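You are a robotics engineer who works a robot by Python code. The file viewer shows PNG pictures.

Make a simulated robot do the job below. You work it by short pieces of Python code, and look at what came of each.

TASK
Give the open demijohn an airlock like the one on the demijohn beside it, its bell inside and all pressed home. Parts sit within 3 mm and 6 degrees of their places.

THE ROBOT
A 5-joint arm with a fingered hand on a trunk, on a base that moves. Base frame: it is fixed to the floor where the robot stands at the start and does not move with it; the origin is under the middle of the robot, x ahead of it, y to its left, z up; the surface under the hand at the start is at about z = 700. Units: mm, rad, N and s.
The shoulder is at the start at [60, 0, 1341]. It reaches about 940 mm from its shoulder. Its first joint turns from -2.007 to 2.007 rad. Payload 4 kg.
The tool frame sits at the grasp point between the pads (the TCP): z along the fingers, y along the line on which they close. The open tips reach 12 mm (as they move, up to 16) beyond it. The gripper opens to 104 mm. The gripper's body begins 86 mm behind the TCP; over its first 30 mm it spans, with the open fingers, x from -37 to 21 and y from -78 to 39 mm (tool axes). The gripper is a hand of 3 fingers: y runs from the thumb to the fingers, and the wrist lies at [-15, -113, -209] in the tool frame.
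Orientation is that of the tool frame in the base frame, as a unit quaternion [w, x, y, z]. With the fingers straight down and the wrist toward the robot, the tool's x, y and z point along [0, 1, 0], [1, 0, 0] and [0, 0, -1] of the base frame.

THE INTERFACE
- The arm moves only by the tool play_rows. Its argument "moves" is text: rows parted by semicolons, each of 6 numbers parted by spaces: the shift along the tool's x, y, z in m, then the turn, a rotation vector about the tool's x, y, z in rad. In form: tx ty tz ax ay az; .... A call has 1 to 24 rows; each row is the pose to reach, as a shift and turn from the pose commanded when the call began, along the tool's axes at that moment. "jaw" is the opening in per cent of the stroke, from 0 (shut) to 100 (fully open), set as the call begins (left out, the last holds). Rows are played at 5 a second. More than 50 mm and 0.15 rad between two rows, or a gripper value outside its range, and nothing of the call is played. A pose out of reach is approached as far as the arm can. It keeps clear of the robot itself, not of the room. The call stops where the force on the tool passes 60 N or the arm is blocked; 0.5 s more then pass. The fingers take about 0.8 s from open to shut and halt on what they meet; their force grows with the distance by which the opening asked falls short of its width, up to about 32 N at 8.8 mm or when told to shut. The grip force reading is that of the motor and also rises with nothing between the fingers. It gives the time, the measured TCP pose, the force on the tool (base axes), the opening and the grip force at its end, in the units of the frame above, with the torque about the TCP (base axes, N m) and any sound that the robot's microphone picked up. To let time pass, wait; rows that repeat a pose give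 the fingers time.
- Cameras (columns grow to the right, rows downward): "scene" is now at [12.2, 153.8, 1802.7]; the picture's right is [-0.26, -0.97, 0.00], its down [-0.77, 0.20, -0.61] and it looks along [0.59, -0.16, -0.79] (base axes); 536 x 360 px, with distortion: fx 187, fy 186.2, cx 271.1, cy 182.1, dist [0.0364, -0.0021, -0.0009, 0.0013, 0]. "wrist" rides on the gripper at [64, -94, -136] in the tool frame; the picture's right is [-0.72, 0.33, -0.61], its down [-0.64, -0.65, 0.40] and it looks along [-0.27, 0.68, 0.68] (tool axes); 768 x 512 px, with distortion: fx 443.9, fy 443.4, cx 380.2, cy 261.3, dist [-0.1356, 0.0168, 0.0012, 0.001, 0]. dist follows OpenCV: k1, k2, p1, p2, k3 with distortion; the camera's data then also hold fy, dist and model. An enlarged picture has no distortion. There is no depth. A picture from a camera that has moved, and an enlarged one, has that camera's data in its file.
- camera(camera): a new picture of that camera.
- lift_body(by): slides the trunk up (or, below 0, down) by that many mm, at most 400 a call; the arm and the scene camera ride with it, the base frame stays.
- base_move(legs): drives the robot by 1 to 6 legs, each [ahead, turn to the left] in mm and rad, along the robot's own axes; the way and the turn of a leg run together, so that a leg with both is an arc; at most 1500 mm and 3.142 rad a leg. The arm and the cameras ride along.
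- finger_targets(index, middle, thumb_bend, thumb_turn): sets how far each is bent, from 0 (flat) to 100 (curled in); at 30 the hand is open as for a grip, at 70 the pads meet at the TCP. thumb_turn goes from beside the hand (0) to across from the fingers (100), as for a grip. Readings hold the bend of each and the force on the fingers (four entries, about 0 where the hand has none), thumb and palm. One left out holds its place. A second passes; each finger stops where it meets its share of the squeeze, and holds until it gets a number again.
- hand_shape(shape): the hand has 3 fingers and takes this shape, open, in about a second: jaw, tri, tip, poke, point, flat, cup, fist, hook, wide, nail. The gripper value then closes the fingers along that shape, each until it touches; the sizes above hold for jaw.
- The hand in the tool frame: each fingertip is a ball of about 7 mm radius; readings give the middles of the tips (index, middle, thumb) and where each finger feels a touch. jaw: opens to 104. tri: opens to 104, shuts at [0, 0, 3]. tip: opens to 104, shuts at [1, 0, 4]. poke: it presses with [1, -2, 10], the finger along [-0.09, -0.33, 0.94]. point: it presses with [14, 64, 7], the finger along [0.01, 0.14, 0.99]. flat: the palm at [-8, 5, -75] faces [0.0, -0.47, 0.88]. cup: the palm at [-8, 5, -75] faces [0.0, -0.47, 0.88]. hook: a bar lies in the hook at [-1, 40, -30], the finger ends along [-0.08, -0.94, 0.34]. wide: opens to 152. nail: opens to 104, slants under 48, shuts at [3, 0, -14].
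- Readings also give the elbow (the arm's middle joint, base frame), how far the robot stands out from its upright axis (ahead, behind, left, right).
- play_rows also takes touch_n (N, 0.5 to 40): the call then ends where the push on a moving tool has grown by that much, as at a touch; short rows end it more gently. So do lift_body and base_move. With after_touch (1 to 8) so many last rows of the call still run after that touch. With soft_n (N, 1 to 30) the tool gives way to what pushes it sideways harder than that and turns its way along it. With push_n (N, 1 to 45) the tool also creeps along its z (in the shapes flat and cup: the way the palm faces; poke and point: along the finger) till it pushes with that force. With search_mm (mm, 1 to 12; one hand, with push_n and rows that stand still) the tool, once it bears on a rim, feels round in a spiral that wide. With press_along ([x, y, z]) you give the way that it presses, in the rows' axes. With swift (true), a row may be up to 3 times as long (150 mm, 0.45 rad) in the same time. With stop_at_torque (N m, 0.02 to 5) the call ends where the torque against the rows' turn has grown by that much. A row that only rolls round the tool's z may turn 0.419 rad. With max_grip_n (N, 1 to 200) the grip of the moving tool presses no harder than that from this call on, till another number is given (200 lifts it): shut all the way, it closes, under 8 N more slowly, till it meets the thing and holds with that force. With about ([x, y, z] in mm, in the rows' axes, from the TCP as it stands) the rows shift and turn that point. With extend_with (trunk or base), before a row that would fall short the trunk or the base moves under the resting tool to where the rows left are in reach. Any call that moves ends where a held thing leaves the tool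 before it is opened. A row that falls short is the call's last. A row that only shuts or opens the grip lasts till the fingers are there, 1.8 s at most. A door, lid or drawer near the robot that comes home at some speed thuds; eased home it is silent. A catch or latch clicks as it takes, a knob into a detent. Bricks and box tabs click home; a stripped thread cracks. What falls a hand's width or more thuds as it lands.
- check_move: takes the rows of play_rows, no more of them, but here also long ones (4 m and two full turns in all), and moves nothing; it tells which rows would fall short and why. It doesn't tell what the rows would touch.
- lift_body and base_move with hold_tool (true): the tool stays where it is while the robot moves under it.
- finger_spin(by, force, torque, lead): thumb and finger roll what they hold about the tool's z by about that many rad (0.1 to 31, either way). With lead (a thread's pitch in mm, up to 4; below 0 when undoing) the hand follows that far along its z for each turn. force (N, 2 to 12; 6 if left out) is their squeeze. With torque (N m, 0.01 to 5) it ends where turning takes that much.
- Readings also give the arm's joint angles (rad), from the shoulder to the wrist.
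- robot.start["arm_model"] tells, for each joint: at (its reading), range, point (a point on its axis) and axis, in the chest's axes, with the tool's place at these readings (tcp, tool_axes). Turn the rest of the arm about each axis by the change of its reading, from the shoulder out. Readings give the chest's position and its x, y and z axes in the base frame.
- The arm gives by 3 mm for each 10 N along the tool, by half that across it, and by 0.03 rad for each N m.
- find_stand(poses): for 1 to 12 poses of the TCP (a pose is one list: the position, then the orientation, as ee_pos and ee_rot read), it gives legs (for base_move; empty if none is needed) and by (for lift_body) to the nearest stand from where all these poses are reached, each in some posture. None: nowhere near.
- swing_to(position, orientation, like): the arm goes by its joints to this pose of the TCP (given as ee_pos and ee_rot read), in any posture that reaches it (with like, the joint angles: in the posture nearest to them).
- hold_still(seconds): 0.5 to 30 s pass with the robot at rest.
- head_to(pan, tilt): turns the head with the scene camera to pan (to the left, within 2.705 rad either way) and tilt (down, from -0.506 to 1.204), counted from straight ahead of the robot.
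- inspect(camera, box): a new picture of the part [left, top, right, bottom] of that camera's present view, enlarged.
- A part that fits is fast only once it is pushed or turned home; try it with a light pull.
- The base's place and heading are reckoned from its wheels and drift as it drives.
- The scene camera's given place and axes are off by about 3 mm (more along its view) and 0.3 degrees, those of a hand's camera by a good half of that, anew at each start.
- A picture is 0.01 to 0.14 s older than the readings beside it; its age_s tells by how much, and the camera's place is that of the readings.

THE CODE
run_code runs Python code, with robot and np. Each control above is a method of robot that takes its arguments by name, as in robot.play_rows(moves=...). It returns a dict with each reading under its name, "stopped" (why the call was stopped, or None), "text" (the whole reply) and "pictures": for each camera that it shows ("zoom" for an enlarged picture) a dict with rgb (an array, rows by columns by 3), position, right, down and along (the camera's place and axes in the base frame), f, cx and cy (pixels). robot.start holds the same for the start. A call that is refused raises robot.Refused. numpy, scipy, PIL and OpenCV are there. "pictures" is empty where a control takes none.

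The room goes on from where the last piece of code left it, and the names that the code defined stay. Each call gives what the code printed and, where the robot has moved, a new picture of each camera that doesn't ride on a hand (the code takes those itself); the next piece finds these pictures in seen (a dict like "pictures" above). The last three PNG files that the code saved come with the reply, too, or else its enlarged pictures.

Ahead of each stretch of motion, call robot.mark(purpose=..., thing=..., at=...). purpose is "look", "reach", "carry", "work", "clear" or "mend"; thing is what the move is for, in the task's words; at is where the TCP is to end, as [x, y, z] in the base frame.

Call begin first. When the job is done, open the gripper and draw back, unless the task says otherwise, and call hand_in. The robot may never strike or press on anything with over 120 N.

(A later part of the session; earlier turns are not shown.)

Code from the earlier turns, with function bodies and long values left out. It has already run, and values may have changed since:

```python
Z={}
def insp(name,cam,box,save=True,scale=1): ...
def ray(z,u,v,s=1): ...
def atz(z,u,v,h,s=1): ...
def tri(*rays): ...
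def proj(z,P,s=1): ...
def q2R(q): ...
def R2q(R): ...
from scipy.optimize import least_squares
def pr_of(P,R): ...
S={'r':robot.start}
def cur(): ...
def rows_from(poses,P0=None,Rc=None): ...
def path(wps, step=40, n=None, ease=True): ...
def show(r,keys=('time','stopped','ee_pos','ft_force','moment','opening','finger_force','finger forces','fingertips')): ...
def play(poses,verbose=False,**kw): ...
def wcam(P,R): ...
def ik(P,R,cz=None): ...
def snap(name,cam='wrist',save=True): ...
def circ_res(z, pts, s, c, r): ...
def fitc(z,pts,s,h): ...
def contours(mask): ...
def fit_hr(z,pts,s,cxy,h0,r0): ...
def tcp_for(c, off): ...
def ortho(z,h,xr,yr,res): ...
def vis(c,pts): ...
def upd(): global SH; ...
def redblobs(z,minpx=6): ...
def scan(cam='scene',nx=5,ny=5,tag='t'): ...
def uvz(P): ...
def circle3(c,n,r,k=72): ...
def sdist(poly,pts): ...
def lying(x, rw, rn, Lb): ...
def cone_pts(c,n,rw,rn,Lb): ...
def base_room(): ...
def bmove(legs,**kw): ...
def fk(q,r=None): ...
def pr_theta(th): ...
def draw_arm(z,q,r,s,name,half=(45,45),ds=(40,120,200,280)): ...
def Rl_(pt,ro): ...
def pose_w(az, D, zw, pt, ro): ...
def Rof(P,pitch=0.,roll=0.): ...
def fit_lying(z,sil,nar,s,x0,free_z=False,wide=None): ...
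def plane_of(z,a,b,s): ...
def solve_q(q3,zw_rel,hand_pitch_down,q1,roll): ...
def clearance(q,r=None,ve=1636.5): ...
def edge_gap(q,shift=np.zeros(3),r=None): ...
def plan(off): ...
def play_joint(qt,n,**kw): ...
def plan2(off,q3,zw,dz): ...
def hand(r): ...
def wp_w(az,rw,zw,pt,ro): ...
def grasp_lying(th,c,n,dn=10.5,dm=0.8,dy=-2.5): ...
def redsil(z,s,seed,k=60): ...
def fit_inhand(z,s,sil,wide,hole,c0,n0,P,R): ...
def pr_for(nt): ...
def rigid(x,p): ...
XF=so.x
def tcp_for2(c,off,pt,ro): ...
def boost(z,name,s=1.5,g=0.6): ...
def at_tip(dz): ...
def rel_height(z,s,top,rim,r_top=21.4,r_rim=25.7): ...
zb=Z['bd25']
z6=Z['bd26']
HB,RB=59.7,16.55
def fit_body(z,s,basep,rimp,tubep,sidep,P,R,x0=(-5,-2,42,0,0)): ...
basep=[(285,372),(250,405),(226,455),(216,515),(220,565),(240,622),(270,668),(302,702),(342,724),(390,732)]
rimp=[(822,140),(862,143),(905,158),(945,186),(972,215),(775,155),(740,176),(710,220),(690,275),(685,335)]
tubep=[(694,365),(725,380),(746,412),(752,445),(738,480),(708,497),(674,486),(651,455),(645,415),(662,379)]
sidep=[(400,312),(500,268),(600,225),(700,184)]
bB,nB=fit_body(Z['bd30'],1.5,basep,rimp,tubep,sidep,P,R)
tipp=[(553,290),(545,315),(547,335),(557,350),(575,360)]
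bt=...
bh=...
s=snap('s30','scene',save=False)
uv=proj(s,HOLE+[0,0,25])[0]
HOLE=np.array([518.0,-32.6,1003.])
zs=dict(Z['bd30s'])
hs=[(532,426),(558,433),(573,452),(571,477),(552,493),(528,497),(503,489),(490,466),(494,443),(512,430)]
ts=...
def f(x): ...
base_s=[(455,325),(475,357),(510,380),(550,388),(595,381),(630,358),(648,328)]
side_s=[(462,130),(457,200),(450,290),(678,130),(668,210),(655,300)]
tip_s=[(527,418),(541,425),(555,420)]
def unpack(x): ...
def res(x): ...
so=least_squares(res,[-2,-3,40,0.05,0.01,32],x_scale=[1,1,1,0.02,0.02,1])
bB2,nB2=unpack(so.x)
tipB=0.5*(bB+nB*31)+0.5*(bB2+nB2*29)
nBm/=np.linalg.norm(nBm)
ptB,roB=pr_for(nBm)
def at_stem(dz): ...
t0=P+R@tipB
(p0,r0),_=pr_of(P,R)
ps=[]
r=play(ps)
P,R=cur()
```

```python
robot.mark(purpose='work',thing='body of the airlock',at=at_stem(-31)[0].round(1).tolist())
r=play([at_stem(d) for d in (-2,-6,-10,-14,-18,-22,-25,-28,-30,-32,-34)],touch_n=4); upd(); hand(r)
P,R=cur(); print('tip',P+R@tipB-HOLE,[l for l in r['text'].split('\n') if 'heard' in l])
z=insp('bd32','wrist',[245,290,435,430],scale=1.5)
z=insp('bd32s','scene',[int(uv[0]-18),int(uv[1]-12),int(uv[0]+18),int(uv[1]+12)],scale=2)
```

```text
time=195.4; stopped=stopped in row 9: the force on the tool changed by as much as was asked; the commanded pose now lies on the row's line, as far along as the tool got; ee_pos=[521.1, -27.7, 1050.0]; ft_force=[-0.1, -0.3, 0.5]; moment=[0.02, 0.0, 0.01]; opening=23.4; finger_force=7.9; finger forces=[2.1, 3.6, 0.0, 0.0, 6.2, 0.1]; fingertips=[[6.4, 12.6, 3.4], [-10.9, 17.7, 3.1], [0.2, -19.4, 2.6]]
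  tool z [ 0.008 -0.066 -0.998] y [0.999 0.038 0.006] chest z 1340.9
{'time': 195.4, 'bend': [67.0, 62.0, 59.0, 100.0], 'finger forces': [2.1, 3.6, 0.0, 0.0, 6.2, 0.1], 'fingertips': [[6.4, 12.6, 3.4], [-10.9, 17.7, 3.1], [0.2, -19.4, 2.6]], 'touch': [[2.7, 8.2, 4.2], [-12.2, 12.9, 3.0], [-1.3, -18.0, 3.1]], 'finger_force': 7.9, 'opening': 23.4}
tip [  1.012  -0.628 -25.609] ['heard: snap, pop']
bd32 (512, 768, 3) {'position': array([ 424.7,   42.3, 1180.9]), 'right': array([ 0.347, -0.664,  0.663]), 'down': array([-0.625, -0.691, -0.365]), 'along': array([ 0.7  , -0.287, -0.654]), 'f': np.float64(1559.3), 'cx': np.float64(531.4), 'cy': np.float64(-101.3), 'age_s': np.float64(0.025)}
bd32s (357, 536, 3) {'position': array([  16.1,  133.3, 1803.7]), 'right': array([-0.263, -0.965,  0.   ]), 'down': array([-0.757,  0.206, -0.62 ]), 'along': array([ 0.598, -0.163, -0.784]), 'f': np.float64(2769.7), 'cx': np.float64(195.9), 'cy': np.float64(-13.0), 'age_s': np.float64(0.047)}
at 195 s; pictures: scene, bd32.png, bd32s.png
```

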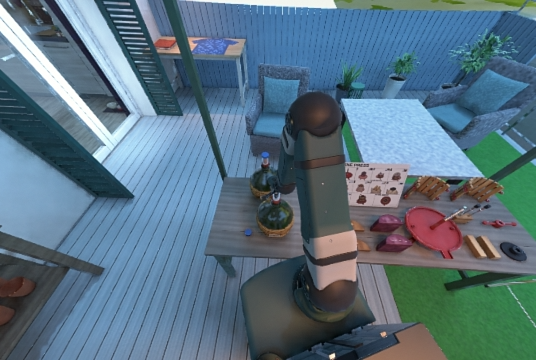

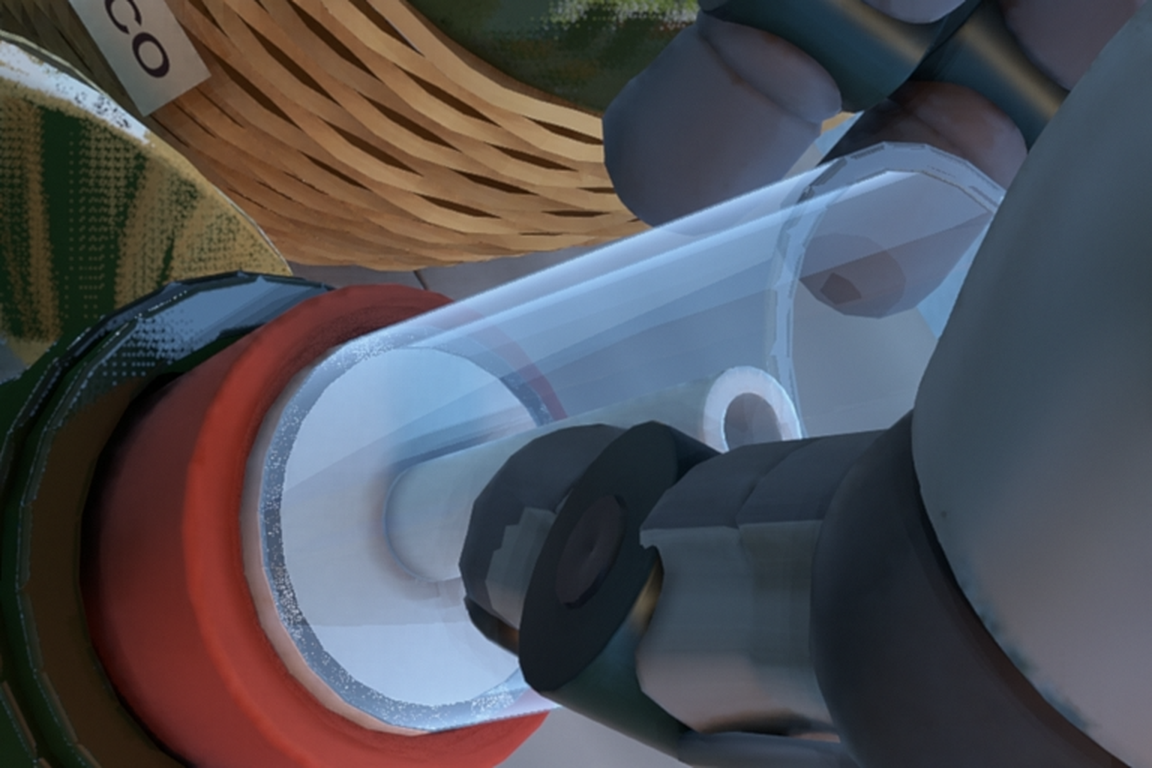

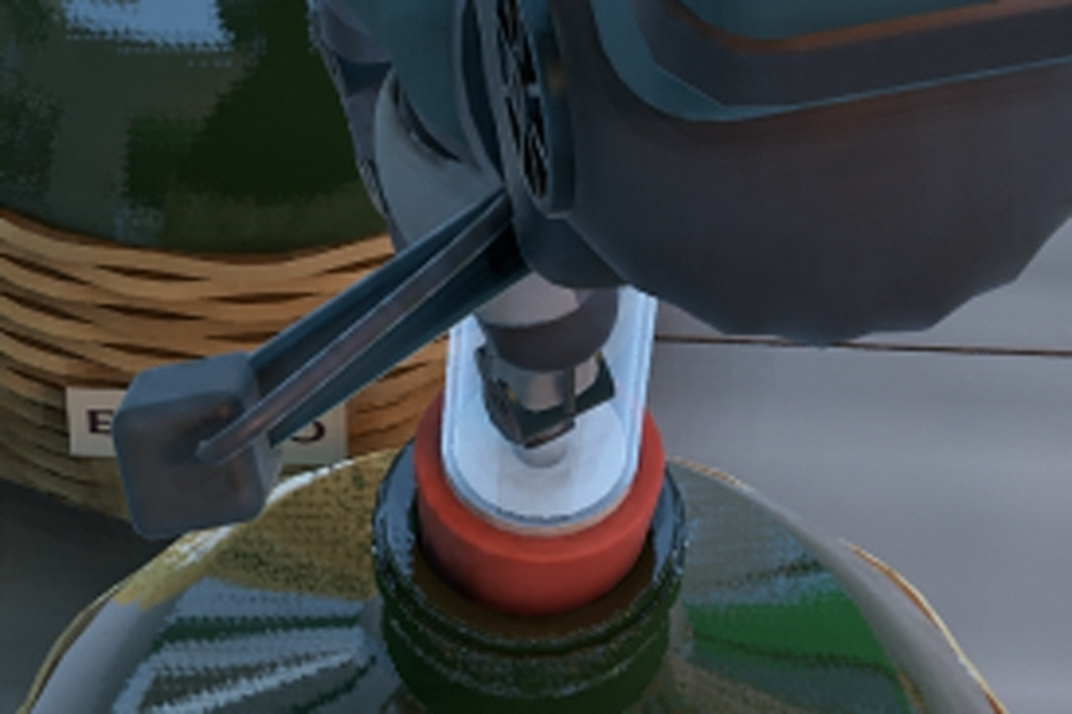

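```python
def heard(r): return [l for l in r['text'].split('\n') if 'heard' in l]
robot.mark(purpose='mend',thing='bung of the airlock',at=np.round(cur()[0],1).tolist())
r=robot.play_rows(moves='0 0 0 0 0 0',jaw=52); S['r']=r; hand(r); print(heard(r),r['ee_pos'])
z=insp('bd33','wrist',[215,285,445,455],scale=1.5)
z=insp('bd33s','scene',[int(uv[0]-18),int(uv[1]-12),int(uv[0]+18),int(uv[1]+12)],scale=2)
```

```text
{'time': 196.8, 'bend': [50.0, 50.0, 50.0, 100.0], 'finger forces': [0.1, 0.0, 0.1, 0.1, 0.0, 0.0], 'fingertips': [[6.1, 32.1, 4.2], [-9.9, 34.6, 4.4], [0.4, -35.2, 3.3]], 'touch': None, 'finger_force': 0.1, 'opening': 52.9}
[] [521.1, -28.5, 1049.8]
bd33 (512, 768, 3) {'position': array([ 424.7,   42.1, 1179.9]), 'right': array([ 0.345, -0.664,  0.663]), 'down': array([-0.625, -0.69 , -0.366]), 'along': array([ 0.7  , -0.288, -0.653]), 'f': np.float64(1266.9), 'cx': np.float64(536.4), 'cy': np.float64(-67.9), 'age_s': np.float64(0.046)}
bd33s (357, 536, 3) {'position': array([  16.1,  133.3, 1803.7]), 'right': array([-0.263, -0.965,  0.   ]), 'down': array([-0.757,  0.206, -0.62 ]), 'along': array([ 0.598, -0.163, -0.784]), 'f': np.float64(2769.7), 'cx': np.float64(195.9), 'cy': np.float64(-13.0), 'age_s': np.float64(0.035)}
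at 197 s; pictures: scene, bd33.png, bd33s.png
```

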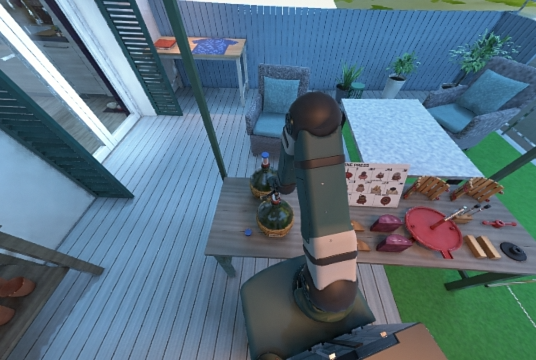

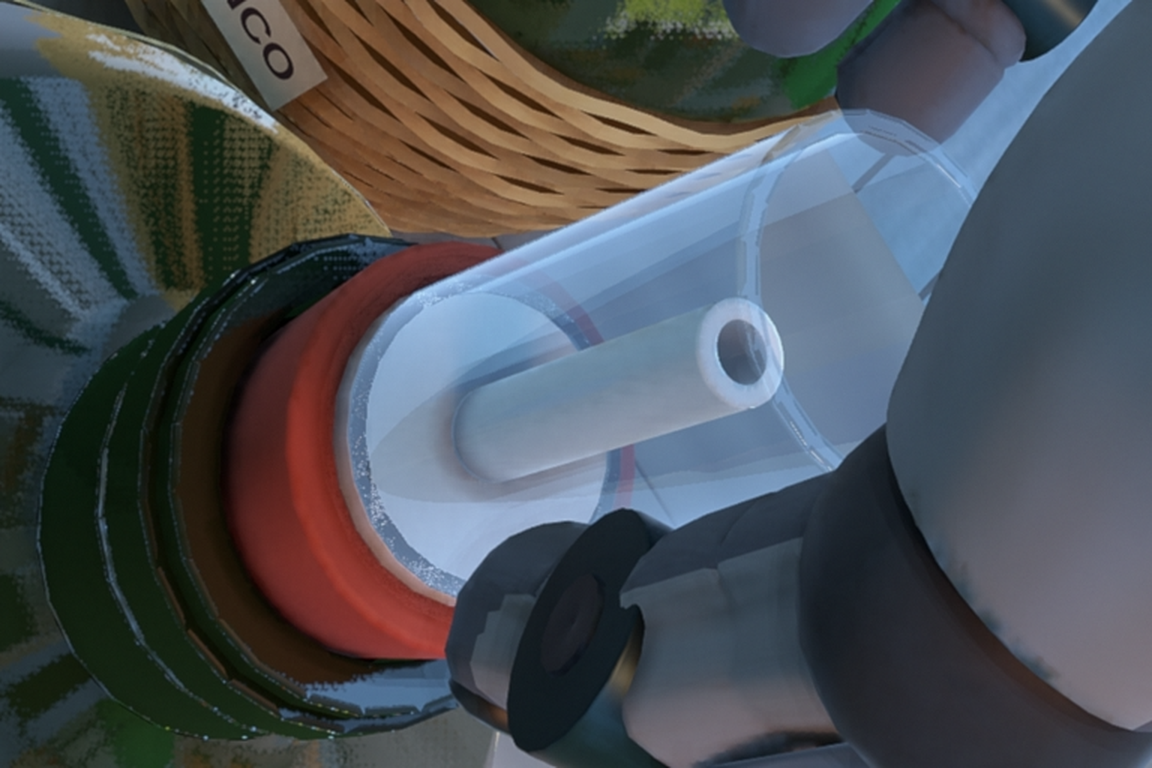

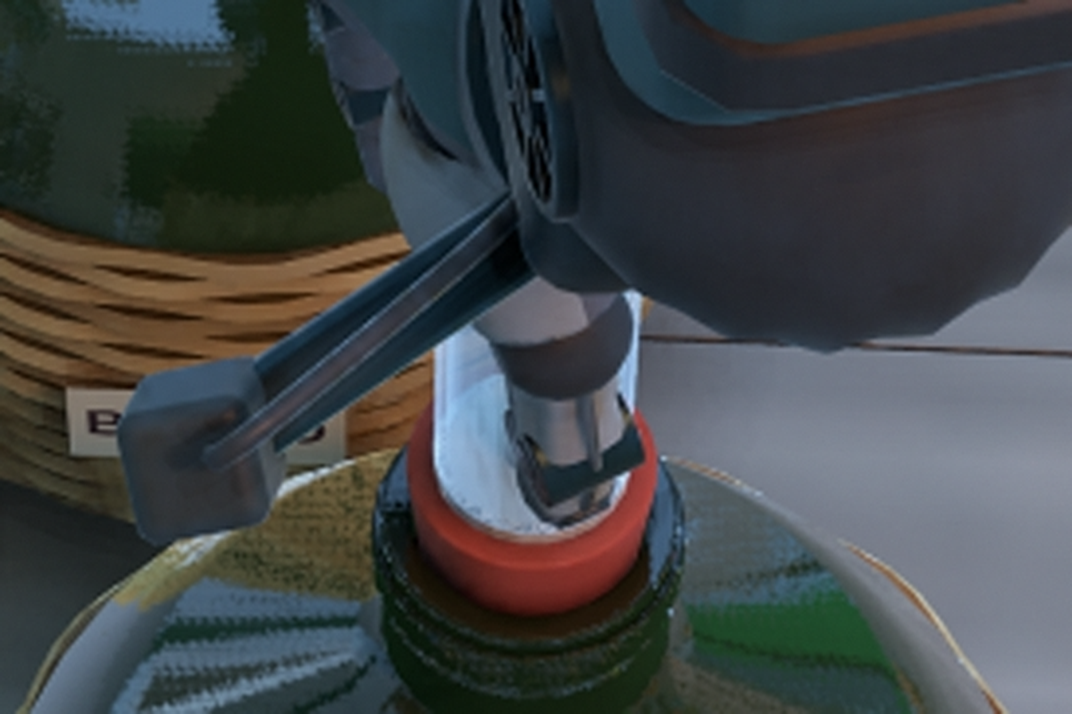

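```python
BELL=np.r_[rigid(XF,np.array([338.5,-166.8]))+[-1,-1],751.]; print(BELL)
P,R=cur(); (p0,r0),_=pr_of(P,R)
T=tcp_for(BELL+[0,0,55],[-1.2,-2,0])
robot.mark(purpose='reach',thing='bell of the airlock',at=(T-[0,0,56]).round(1).tolist())
ps=path([(P[0],P[1],1078,p0,r0),(P[0]-3,P[1]-22,1102,0,r0/2),(480,-135,1075),(400,-178,955),(T[0]+8,T[1],850),tuple(T)],step=36)
for p,R_ in ps: print(p,ik(p,R_))
cm=robot.check_move(moves=rows_from(ps))['text']; print(len(ps),cm)
```

```text
[ 312.339 -171.721  751.   ]
[ 521.1    -28.5   1066.845] (array([ 0.558,  2.326, -0.398]), np.float64(344.151265234965))
[ 519.944  -38.05  1095.465] (array([ 0.466,  2.339, -0.314]), np.float64(340.0512734252098))
[ 514.188  -65.846 1100.522] (array([ 0.445,  2.351, -0.301]), np.float64(336.45381854643415))
[ 502.787  -96.121 1093.185] (array([ 0.459,  2.372, -0.334]), np.float64(330.1913014698604))
[ 488.174 -124.32  1081.971] (array([ 0.485,  2.393, -0.382]), np.float64(323.4725078887855))
[ 469.268 -145.086 1063.25 ] (array([ 0.534,  2.421, -0.46 ]), np.float64(314.78788221760965))
[ 451.553 -158.942 1037.689] (array([ 0.614,  2.438, -0.556]), np.float64(309.70908124727987))
[ 434.539 -168.979 1009.93 ] (array([ 0.709,  2.443, -0.656]), np.float64(308.0732288220391))
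[ 417.21  -175.61   981.355] (array([ 0.813,  2.44 , -0.757]), np.float64(308.84947015407903))
[ 398.557 -177.993  952.972] (array([ 0.92 ,  2.435, -0.86 ]), np.float64(310.54781631744316))
[ 376.806 -176.864  926.777] (array([ 1.027,  2.433, -0.965]), np.float64(311.08037977227553))
[ 354.032 -174.719  901.508] (array([ 1.137,  2.425, -1.066]), np.float64(313.60529802600075))
[ 333.62  -172.634  874.336] (array([ 1.253,  2.397, -1.154]), np.float64(322.43225413783045))
[ 320.788 -171.904  842.945] (array([ 1.369,  2.334, -1.207]), np.float64(341.7934313851006))
[ 315.899 -171.904  817.864] (array([ 1.451,  2.269, -1.225]), np.float64(361.16050856557774))
[ 314.664 -171.904  806.   ] (array([ 1.487,  2.236, -1.228]), np.float64(371.01545301186616))
16 every row is in reach
fingertips at the last pose, as now bent (base frame): [[346.0, -185.0, 801.0], [336.0, -199.0, 801.0], [286.0, -150.0, 803.0]]
at 197 s; pictures: scene
```

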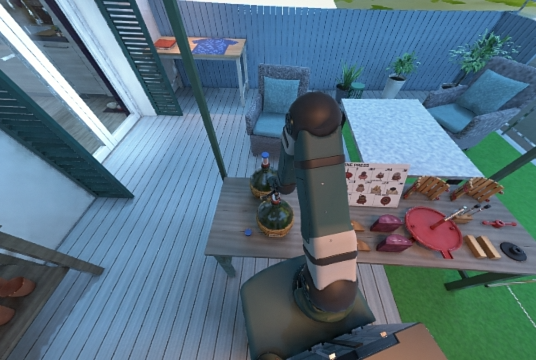

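```python
r=play(ps); upd(); print(heard(r))
w34=snap('w34',save=False); uv=proj(w34,BELL-[0,0,22])[0]
z=insp('bl34','wrist',[int(uv[0]-90),int(uv[1]-60),int(uv[0]+90),int(uv[1]+60)],scale=1.5)
z=insp('as34s','scene',[256,178,298,210],scale=2)
```

```text
time=200.5; stopped=None; ee_pos=[314.8, -170.3, 804.9]; ft_force=[-0.2, 0.1, -0.7]; moment=[0.0, 0.0, -0.04]; opening=53.8; finger_force=0.1; finger forces=[0.0, 0.0, 0.1, 0.1, 0.0, 0.1]; fingertips=[[6.1, 33.6, 4.3], [-9.9, 34.6, 4.4], [0.4, -35.2, 3.3]]
  tool z [-0.005  0.004 -1.   ] y [ 0.814 -0.58  -0.006] chest z 1341.0
[]
bl34 (512, 768, 3) {'position': array([276.6, -65.3, 942.2]), 'right': array([-0.148, -0.779,  0.61 ]), 'down': array([-0.905, -0.142, -0.401]), 'along': array([ 0.399, -0.611, -0.684]), 'f': np.float64(1741.0), 'cx': np.float64(806.6), 'cy': np.float64(-282.6), 'age_s': np.float64(0.045)}
as34s (357, 536, 3) {'position': array([  16. ,  133.1, 1803.7]), 'right': array([-0.263, -0.965,  0.   ]), 'down': array([-0.757,  0.206, -0.62 ]), 'along': array([ 0.598, -0.163, -0.784]), 'f': np.float64(2080.7), 'cx': np.float64(202.3), 'cy': np.float64(45.7), 'age_s': np.float64(0.034)}
at 200 s; pictures: scene, bl34.png, as34s.png
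```

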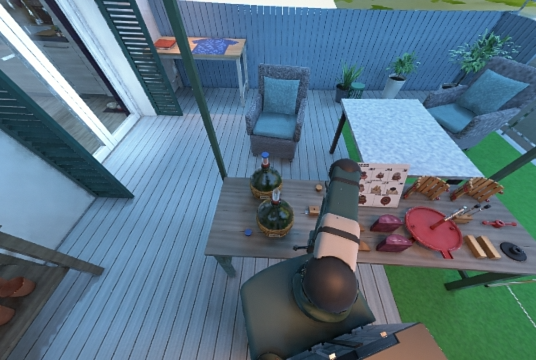

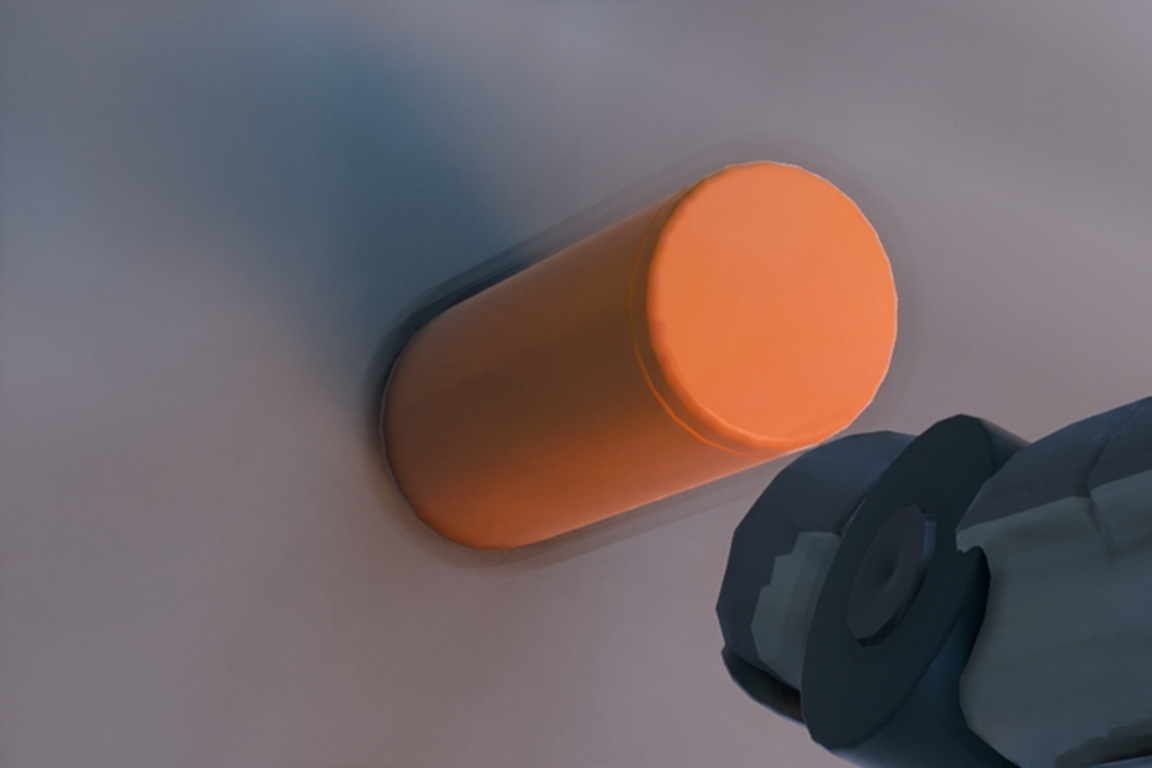

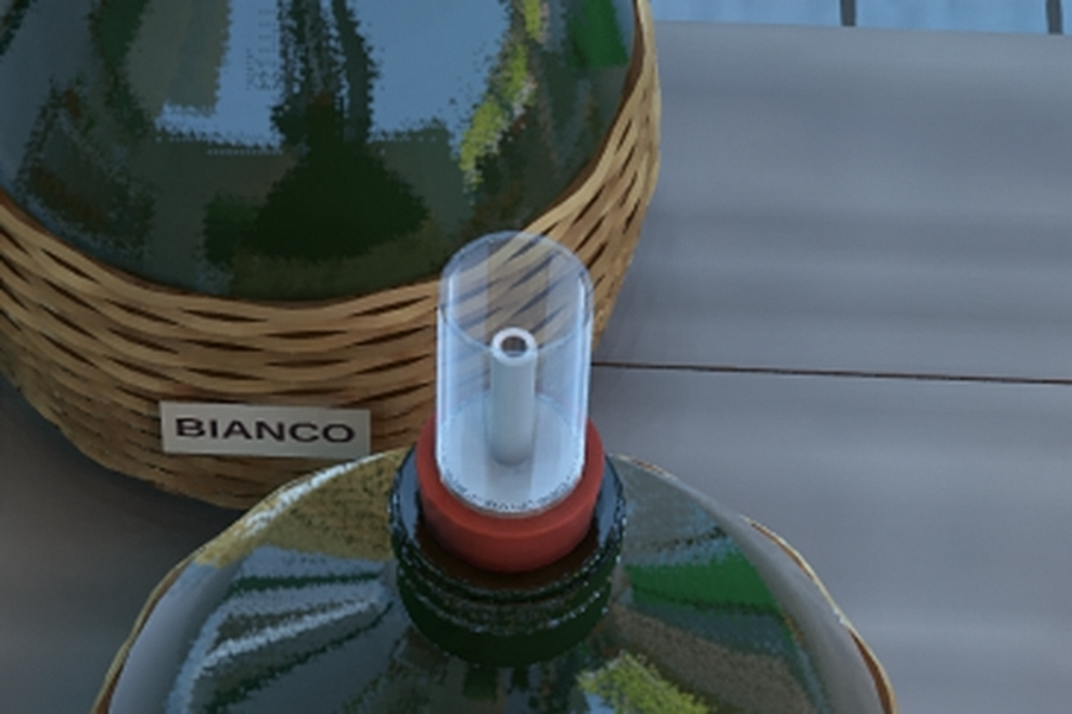

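```python
bl_t=[(765,161),(800,167),(830,182),(858,205),(880,238),(893,275),(897,315),(892,358),(875,398),(848,425),(780,444),(735,432),(695,405),(665,365),(649,320),(649,272),(663,226),(692,187),(728,167)]
bl_b=[(425,325),(400,355),(386,392),(383,430),(391,470),(412,508),(440,535),(475,548),(505,549)]
for h in (698,701,704,707):
    cb=fitc(Z['bl34'],bl_b,1.5,h)[0]; print(h,cb,fit_hr(Z['bl34'],bl_t,1.5,cb,750,11.5))
# scene view from the start, for the true radius
B=Z['bell_s']; print([fitc(B,[(575,375),(605,385),(621,420),(612,448),(578,462),(545,452),(531,418),(545,385)],2,h)[0] for h in (750,755)])
print('holder plate',tri(ray(zb,158,303,1.5),ray(z6,118,403,1.5)),tri(ray(zb,77,488,1.5),ray(z6,47,590,1.5)))
```

```text
698 [ 313.224 -176.533   11.776] (array([751.098,  11.492]), np.float64(0.20964893452133357))
701 [ 312.774 -175.167   11.632] (array([753.446,  11.351]), np.float64(0.20708497198739062))
704 [ 312.324 -173.8     11.487] (array([755.793,  11.21 ]), np.float64(0.20452063472914625))
707 [ 311.874 -172.434   11.342] (array([758.141,  11.069]), np.float64(0.2019559203509457))
[array([ 338.721, -167.093,   11.602]), array([ 337.17 , -165.569,   11.547])]
holder plate (array([ 554.697, -271.918,  713.772]), [0.6405996844967246, 0.6405996844964966]) (array([ 532.839, -263.754,  717.11 ]), [0.6539457339249448, 0.6539457339249316])
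at 200 s; pictures: none, as the robot has not moved
```

```python
RB,HB=17.2,62.0
BELL=np.array([312.8,-175.2,753.2])
G=tcp_for(BELL,[-1.2,-1.2,-2.5]); print(G)
robot.mark(purpose='reach',thing='bell of the airlock',at=G.round(1).tolist())
r=play(path([(G[0],G[1],775),tuple(G)],n=6),jaw=36); upd(); hand(r)
P,R=cur(); print('bell in tool',R.T@(BELL-P))
z=insp('bl35','wrist',[250,280,460,420],scale=1.5)
```

```text
[ 314.476 -174.933  750.7  ]
time=202.0; stopped=None; ee_pos=[314.7, -174.7, 752.3]; ft_force=[0.0, 0.9, 0.0]; moment=[-0.01, 0.0, 0.01]; opening=38.8; finger_force=0.0; finger forces=[0.0, 0.1, 0.0, 0.1, 0.0, 0.0]; fingertips=[[5.8, 26.0, 4.0], [-11.0, 26.7, 4.3], [0.3, -27.2, 2.8]]
  tool z [ 0.001 -0.002 -1.   ] y [ 0.812 -0.584  0.002] chest z 1341.0
{'time': 202.0, 'bend': [56.0, 55.0, 55.0, 100.0], 'finger forces': [0.0, 0.1, 0.0, 0.1, 0.0, 0.0], 'fingertips': [[5.8, 26.0, 4.0], [-11.0, 26.7, 4.3], [0.3, -27.2, 2.8]], 'touch': None, 'finger_force': 0.0, 'opening': 38.8}
bell in tool [-1.517 -1.248 -0.901]
bl35 (512, 768, 3) {'position': array([276.7, -66.9, 887. ]), 'right': array([-0.155, -0.773,  0.615]), 'down': array([-0.904, -0.14 , -0.403]), 'along': array([ 0.398, -0.619, -0.678]), 'f': np.float64(1569.0), 'cx': np.float64(477.3), 'cy': np.float64(-66.3), 'age_s': np.float64(0.033)}
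at 202 s; pictures: scene, bl35.png
```

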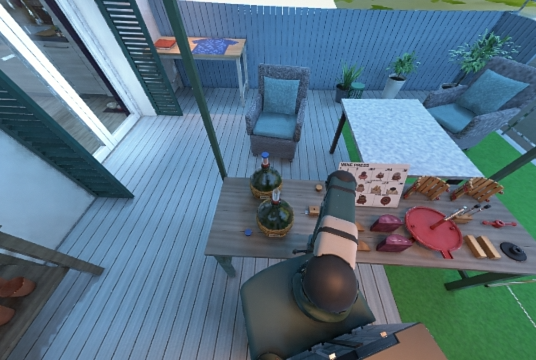

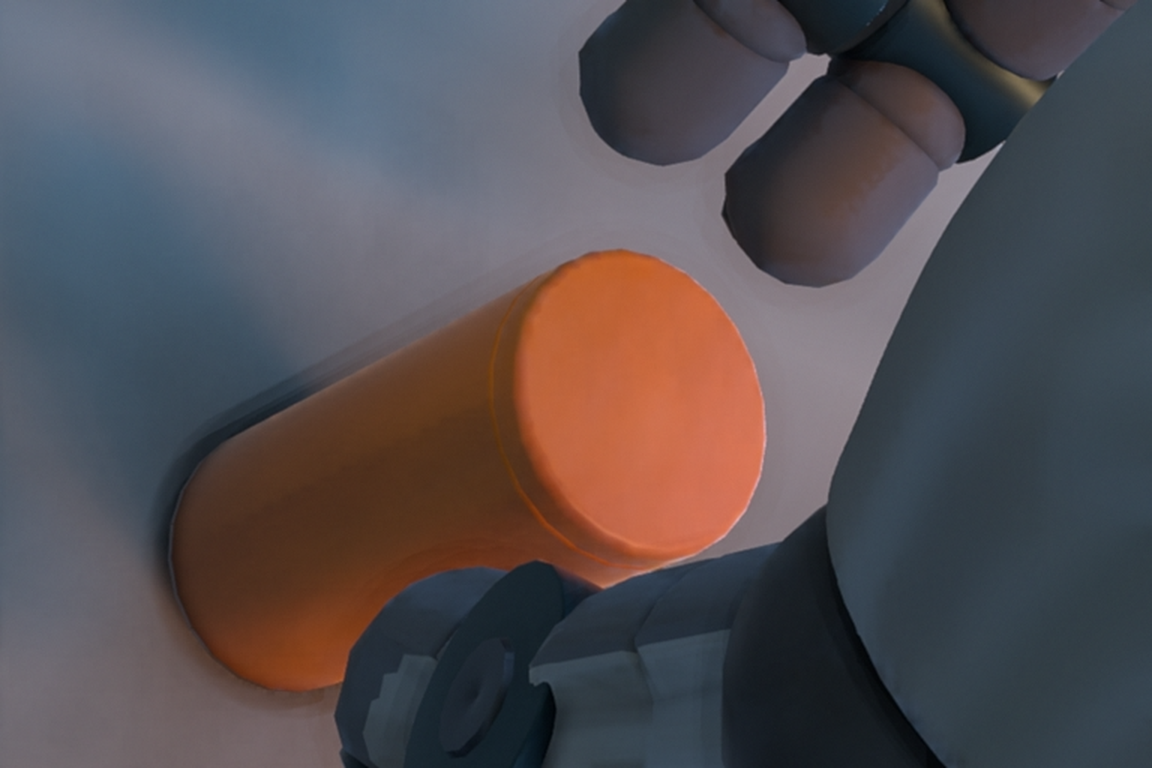

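```python
bl_t2=[(615,249),(655,257),(692,279),(725,315),(750,360),(764,410),(764,460),(750,508),(725,540),(690,557),(640,558),(595,538),(555,500),(525,450),(513,390),(518,330),(540,283),(575,257)]
bl_b2=[(205,460),(180,495),(171,540),(175,590),(195,632),(225,668),(262,687),(305,691)]
for h in (700,701,702):
    cb=fitc(Z['bl35'],bl_b2,1.5,h)[0]; print(h,cb,fit_hr(Z['bl35'],bl_t2,1.5,cb,750,11.5))
cb=fitc(Z['bl35'],bl_b2,1.5,701)[0]
P,R=cur(); o=R.T@(np.r_[cb[:2],753]-P); print('bell in tool',o)
G=tcp_for([cb[0],cb[1],753],[-1.2,-1.2,-3.0])
r=play([(G,Rof(G))]); upd()
r=robot.play_rows(moves='0 0 0 0 0 0',jaw=0,max_grip_n=7); S['r']=r; hand(r); print(r['ee_pos'])
z=insp('bl36','wrist',[250,280,460,420],scale=1.5)
```

```text
700 [ 312.75  -174.304   11.513] (array([752.43 ,  11.507]), np.float64(0.10499803925895344))
701 [ 312.558 -173.73    11.452] (array([753.15 ,  11.446]), np.float64(0.10442975776916674))
702 [ 312.365 -173.156   11.39 ] (array([753.869,  11.384]), np.float64(0.10386158101947901))
bell in tool [-0.465 -2.304 -0.704]
time=202.5; stopped=None; ee_pos=[315.4, -175.3, 749.2]; ft_force=[0.0, -0.8, -0.9]; moment=[-0.01, 0.0, 0.0]; opening=38.7; finger_force=0.0; finger forces=[0.1, 0.0, 0.1, 0.0, 0.1, 0.0]; fingertips=[[5.8, 26.0, 4.0], [-11.0, 26.7, 4.3], [0.3, -27.2, 2.8]]
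  tool z [ 0.001 -0.002 -1.   ] y [ 0.812 -0.584  0.002] chest z 1341.0
{'time': 204.2, 'bend': [64.0, 66.0, 64.0, 100.0], 'finger forces': [4.0, 2.3, 0.0, 0.1, 6.1, 0.0], 'fingertips': [[6.7, 15.1, 4.1], [-10.8, 12.5, 4.5], [-0.1, -15.9, 2.8]], 'touch': [[4.8, 9.9, 3.6], [-7.6, 8.1, 3.9], [1.1, -10.4, 3.0]], 'finger_force': 7.0, 'opening': 14.8}
[315.3, -175.2, 749.4]
bl36 (512, 768, 3) {'position': array([275.7, -65.9, 883.9]), 'right': array([-0.154, -0.773,  0.616]), 'down': array([-0.904, -0.141, -0.403]), 'along': array([ 0.398, -0.619, -0.677]), 'f': np.float64(1569.0), 'cx': np.float64(477.3), 'cy': np.float64(-66.3), 'age_s': np.float64(0.04)}
at 204 s; pictures: scene, bl36.png
```

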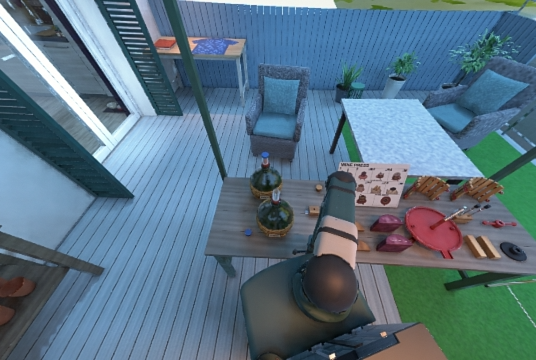

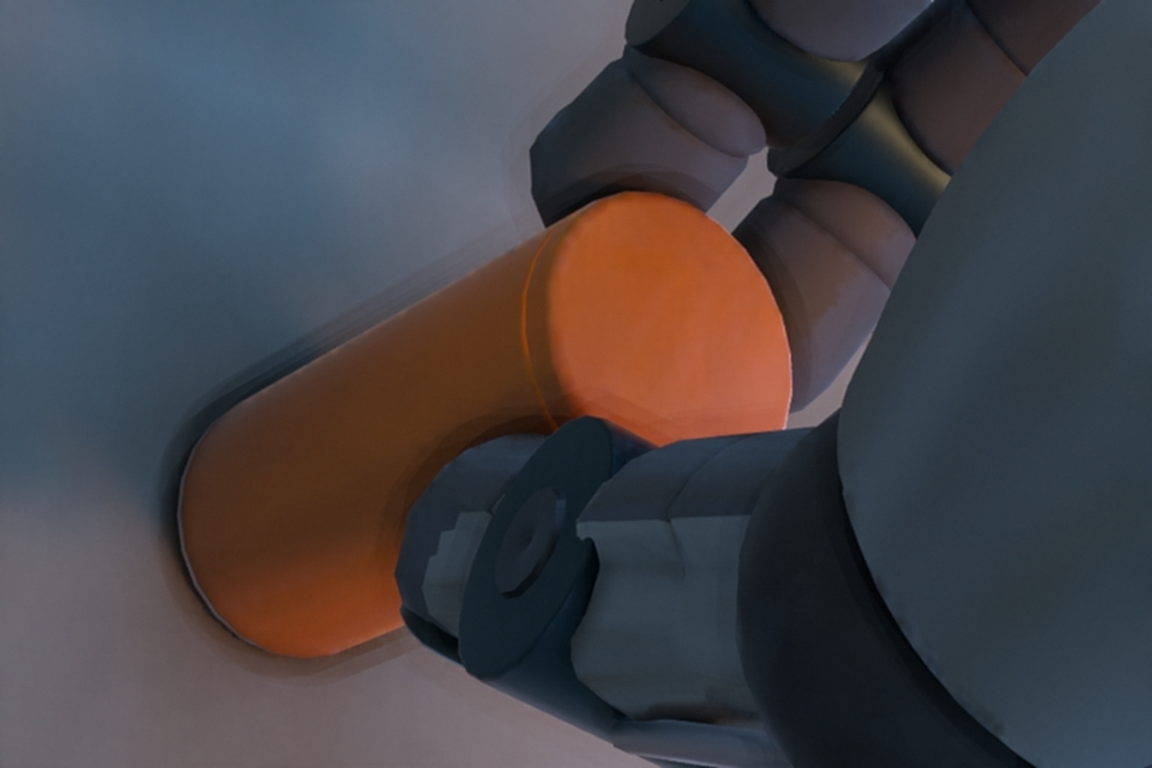

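```python
P,R=cur()
RIM=np.array([517.5,-32.5,1068.])
robot.mark(purpose='carry',thing='bell of the airlock',at=[518,-32,1081])
r=play([(P+[0,0,d],R) for d in (4,12,24)]); upd(); hand(r)
z=insp('bl37','wrist',[250,280,460,420],scale=1.5)
```

```text
time=205.3; stopped=None; ee_pos=[314.7, -173.3, 773.3]; ft_force=[0.2, 0.7, -0.2]; moment=[-0.02, 0.0, -0.01]; opening=15.9; finger_force=6.7; finger forces=[4.2, 2.6, 0.0, 0.1, 6.6, 0.1]; fingertips=[[6.7, 15.1, 4.1], [-10.8, 12.5, 4.5], [-1.1, -16.7, 3.8]]
  tool z [ 0.  0. -1.] y [ 0.813 -0.582  0.   ] chest z 1341.0
{'time': 205.3, 'bend': [64.0, 66.0, 63.0, 100.0], 'finger forces': [4.2, 2.6, 0.0, 0.1, 6.6, 0.1], 'fingertips': [[6.7, 15.1, 4.1], [-10.8, 12.5, 4.5], [-1.1, -16.7, 3.8]], 'touch': [[4.9, 9.7, 3.2], [-8.4, 8.7, 4.2], [1.1, -11.5, 2.8]], 'finger_force': 6.7, 'opening': 15.9}
bl37 (512, 768, 3) {'position': array([277.4, -65.8, 908.7]), 'right': array([-0.154, -0.775,  0.613]), 'down': array([-0.903, -0.141, -0.405]), 'along': array([ 0.401, -0.616, -0.678]), 'f': np.float64(1569.0), 'cx': np.float64(477.3), 'cy': np.float64(-66.3), 'age_s': np.float64(0.044)}
at 205 s; pictures: scene, bl37.png
```

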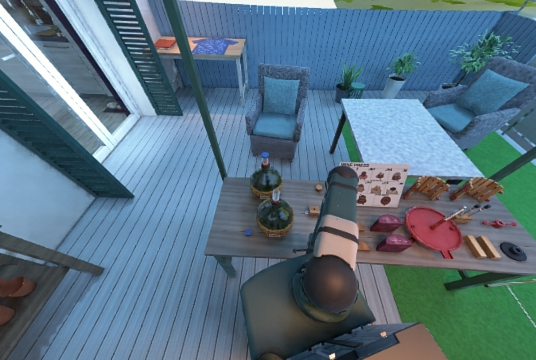

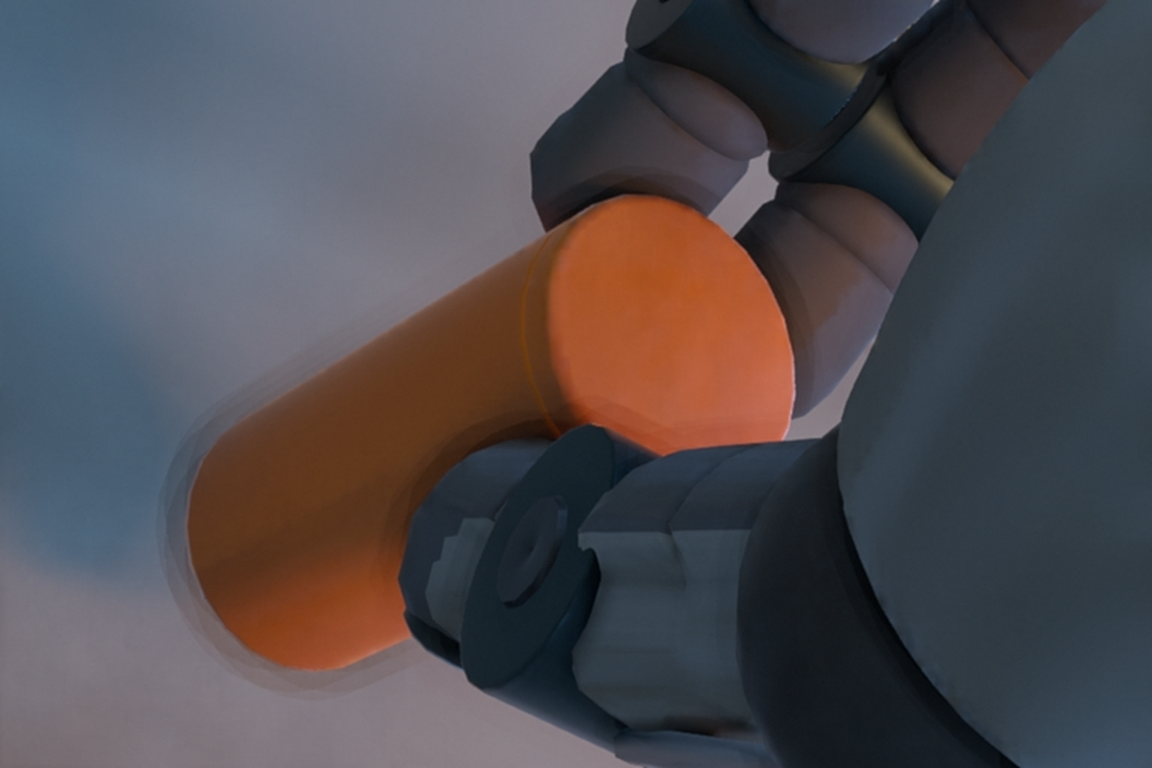

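```python
T=tcp_for(RIM+[0,0,20],[-1,-2,48.5]); print(T)
ps=path([(325,-173,850),(400,-178,960),(478,-150,1090),(T[0]-3,T[1]-35,1146),tuple(T)],step=34)
for p,R_ in ps: print(p,np.linalg.norm(p[:2]-RIM[:2]).round(),ik(p,R_)[0])
cm=robot.check_move(moves=rows_from(ps))['text']; print(len(ps),cm)
if cm.startswith('every'):
    r=play(ps); upd(); hand(r)
    z=insp('bl38','wrist',[220,300,430,450],scale=1.5)
    s=snap('s38','scene',save=False); uv=proj(s,RIM+[0,0,0])[0]
    z=insp('bl38s','scene',[int(uv[0]-21),int(uv[1]-14),int(uv[0]+21),int(uv[1]+14)],scale=2)
```

```text
[ 519.564  -31.64  1136.5  ]
[ 315.222 -173.158  788.803] 246.0 [ 1.535  2.183 -1.222]
[ 318.914 -173.021  819.599] 243.0 [ 1.442  2.27  -1.215]
[ 325.005 -173.     850.022] 238.0 [ 1.341  2.346 -1.192]
[ 336.926 -173.757  878.517] 229.0 [ 1.234  2.401 -1.14 ]
[ 354.946 -175.323  903.699] 216.0 [ 1.128  2.429 -1.061]
[ 374.936 -176.911  927.378] 203.0 [ 1.027  2.439 -0.97 ]
[ 394.284 -177.917  951.605] 191.0 [ 0.927  2.443 -0.875]
[ 411.046 -177.365  977.694] 180.0 [ 0.827  2.449 -0.779]
[ 426.898 -174.428 1004.2  ] 168.0 [ 0.729  2.45  -0.683]
[ 442.333 -169.486 1030.657] 156.0 [ 0.636  2.446 -0.586]
[ 457.596 -162.625 1056.781] 143.0 [ 0.551  2.434 -0.489]
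[ 472.968 -153.538 1082.147] 129.0 [ 0.476  2.414 -0.394]
[ 487.787 -139.486 1105.319] 111.0 [ 0.413  2.391 -0.308]
[ 500.    -118.565 1124.625] 88.0 [ 0.363  2.374 -0.24 ]
[ 510.131  -93.411 1139.571] 61.0 [ 0.326  2.358 -0.188]
[ 516.908  -64.124 1145.929] 32.0 [ 0.313  2.349 -0.165]
[ 519.186  -41.662 1140.662] 9.0 [ 0.329  2.348 -0.181]
[ 519.564  -31.64  1136.5  ] 2.0 [ 0.341  2.349 -0.193]
18 every row is in reach
fingertips at the last pose, as now bent (base frame): [[535.0, -28.0, 1133.0], [530.0, -45.0, 1133.0], [502.0, -32.0, 1134.0]]
time=209.4; stopped=None; ee_pos=[517.6, -33.8, 1137.2]; ft_force=[-0.3, 0.6, 0.2]; moment=[-0.01, 0.01, -0.03]; opening=15.1; finger_force=7.2; finger forces=[4.1, 2.2, 0.0, 0.0, 6.0, 0.0]; fingertips=[[6.7, 15.1, 4.1], [-10.8, 12.5, 4.5], [0.7, -16.1, 2.8]]
  tool z [ 0.001  0.001 -1.   ] y [ 0.997 -0.075  0.001] chest z 1341.0
{'time': 209.4, 'bend': [64.0, 66.0, 63.0, 100.0], 'finger forces': [4.1, 2.2, 0.0, 0.0, 6.0, 0.0], 'fingertips': [[6.7, 15.1, 4.1], [-10.8, 12.5, 4.5], [0.7, -16.1, 2.8]], 'touch': [[5.2, 10.3, 3.0], [-8.2, 8.0, 4.1], [1.3, -10.9, 2.6]], 'finger_force': 7.2, 'opening': 15.1}
bl38 (512, 768, 3) {'position': array([ 430.5,   37. , 1272.7]), 'right': array([ 0.271, -0.743,  0.613]), 'down': array([-0.699, -0.589, -0.405]), 'along': array([ 0.662, -0.319, -0.679]), 'f': np.float64(1432.6), 'cx': np.float64(572.1), 'cy': np.float64(-125.2), 'age_s': np.float64(0.04)}
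bl38s (357, 536, 3) {'position': array([  16. ,  133.2, 1803.7]), 'right': array([-0.263, -0.965,  0.   ]), 'down': array([-0.757,  0.206, -0.62 ]), 'along': array([ 0.598, -0.163, -0.784]), 'f': np.float64(2379.6), 'cx': np.float64(206.0), 'cy': np.float64(77.4), 'age_s': np.float64(0.029)}
at 209 s; pictures: scene, bl38.png, bl38s.png
```

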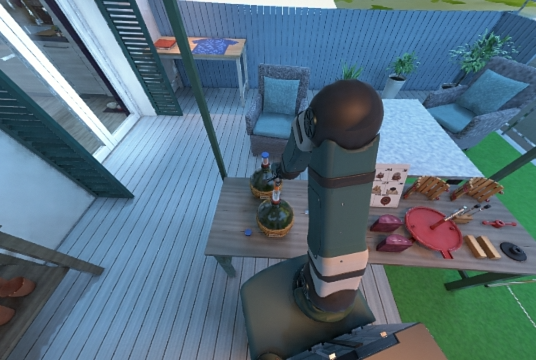

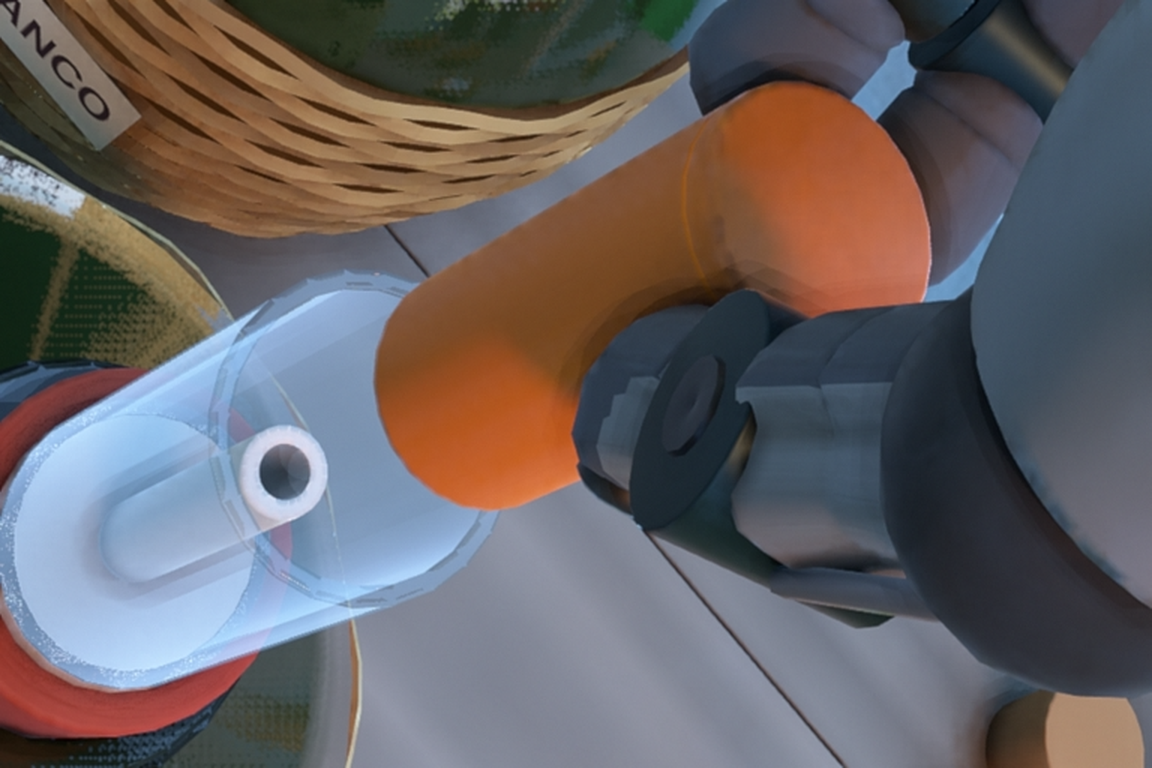

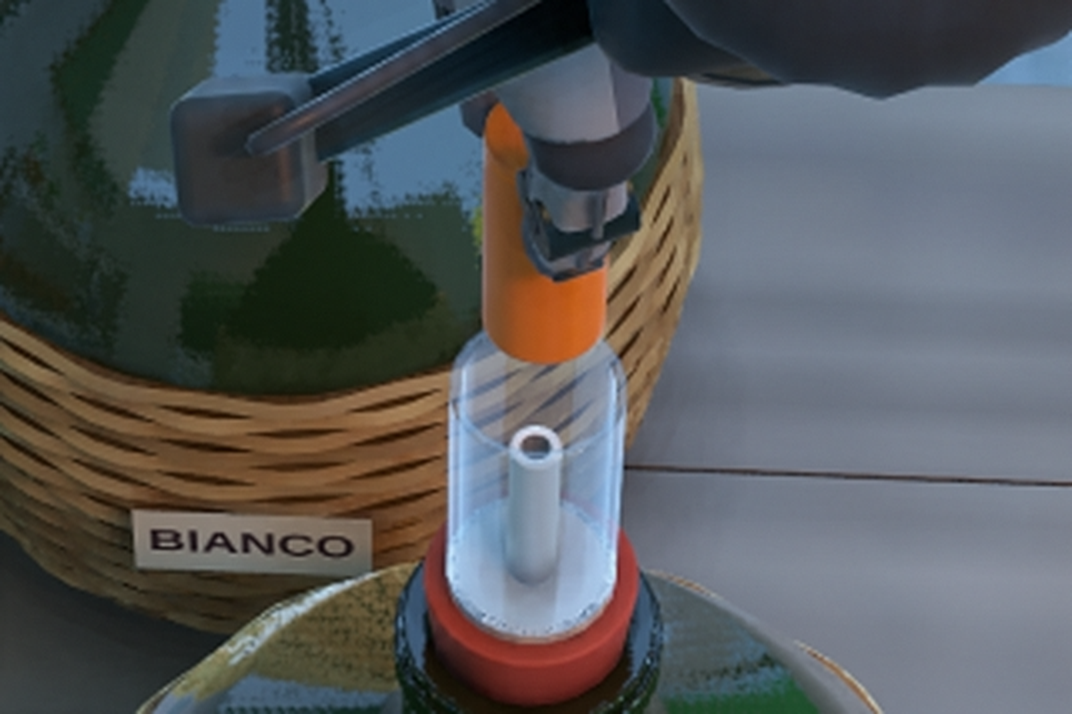

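```python
z=Z['bl38']
rimp=[(345,270),(385,274),(415,285),(495,520),(470,560),(435,588),(395,605),(350,606),(310,592),(272,565),(240,525),(217,478),(209,425),(214,375),(235,330),(268,297),(305,278)]
basep=[(3,610),(25,645),(55,670),(95,688),(135,692)]
tubep=[(283,425),(313,438),(327,472),(316,506),(285,521),(254,508),(240,473),(252,440)]
def f(x): return np.r_[circ_res(z,rimp,1.5,np.array(x[:3]),RB)]
so=least_squares(f,[517,-32,1068]); print('rim by size',so.x,np.std(so.fun))
for h in (1065,1068,1071): print(h,fitc(z,rimp,1.5,h)[0],fitc(z,tubep,1.5,h-19.7)[0],fitc(z,basep,1.5,h-62)[0])
RBL,HBL=11.48,52.3
def fit_cyl(z,s,top,bot,side,P,R,r,H,x0):
    def res(x):
        b,n=unpack(x); bw,nw=P+R@b,R@n; A=circle3(bw,nw,r);Bc=circle3(bw-nw*H,nw,r)
        out=[sdist(proj(z,A,s),bot),sdist(proj(z,Bc,s),top)]
        if side: out.append(sdist(proj(z,np.vstack([A,Bc]),s),side))
        return np.concatenate(out)
    so=least_squares(res,x0,loss='soft_l1',x_scale=[1,1,1,0.02,0.02]); print('rms',np.std(so.fun)); return unpack(so.x)
P,R=cur()
bL,nL=fit_cyl(z,1.5,[(755,88),(785,80),(820,86),(855,102),(888,133),(912,170),(926,212),(931,255),(925,295)],[(410,292),(387,320),(376,355),(375,395),(386,435),(408,470),(437,495),(470,508),(505,510)],[(450,264),(550,208),(650,151),(560,488)],P,R,RBL,HBL,[-1,-2,48,0,0])
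print(bL,nL,'bottom',P+R@bL,'n',R@nL)
```

```text
rim by size [ 519.851  -34.431 1063.082] 0.2806644821926556
1065 [519.009 -33.796  17.042] [518.631 -33.835   5.09 ] [519.846 -33.956  18.402]
1068 [517.731 -32.774  16.796] [517.469 -32.901   5.023] [518.852 -33.167  18.197]
1071 [516.453 -31.751  16.549] [516.306 -31.966   4.956] [517.858 -32.378  17.993]
rms 0.722319606146607
[-0.31   0.659 48.271] [ 0.006 -0.055  0.998] bottom [ 518.305  -34.093 1088.929] n [-0.053  0.012 -0.999]
at 209 s; pictures: none, as the robot has not moved
```

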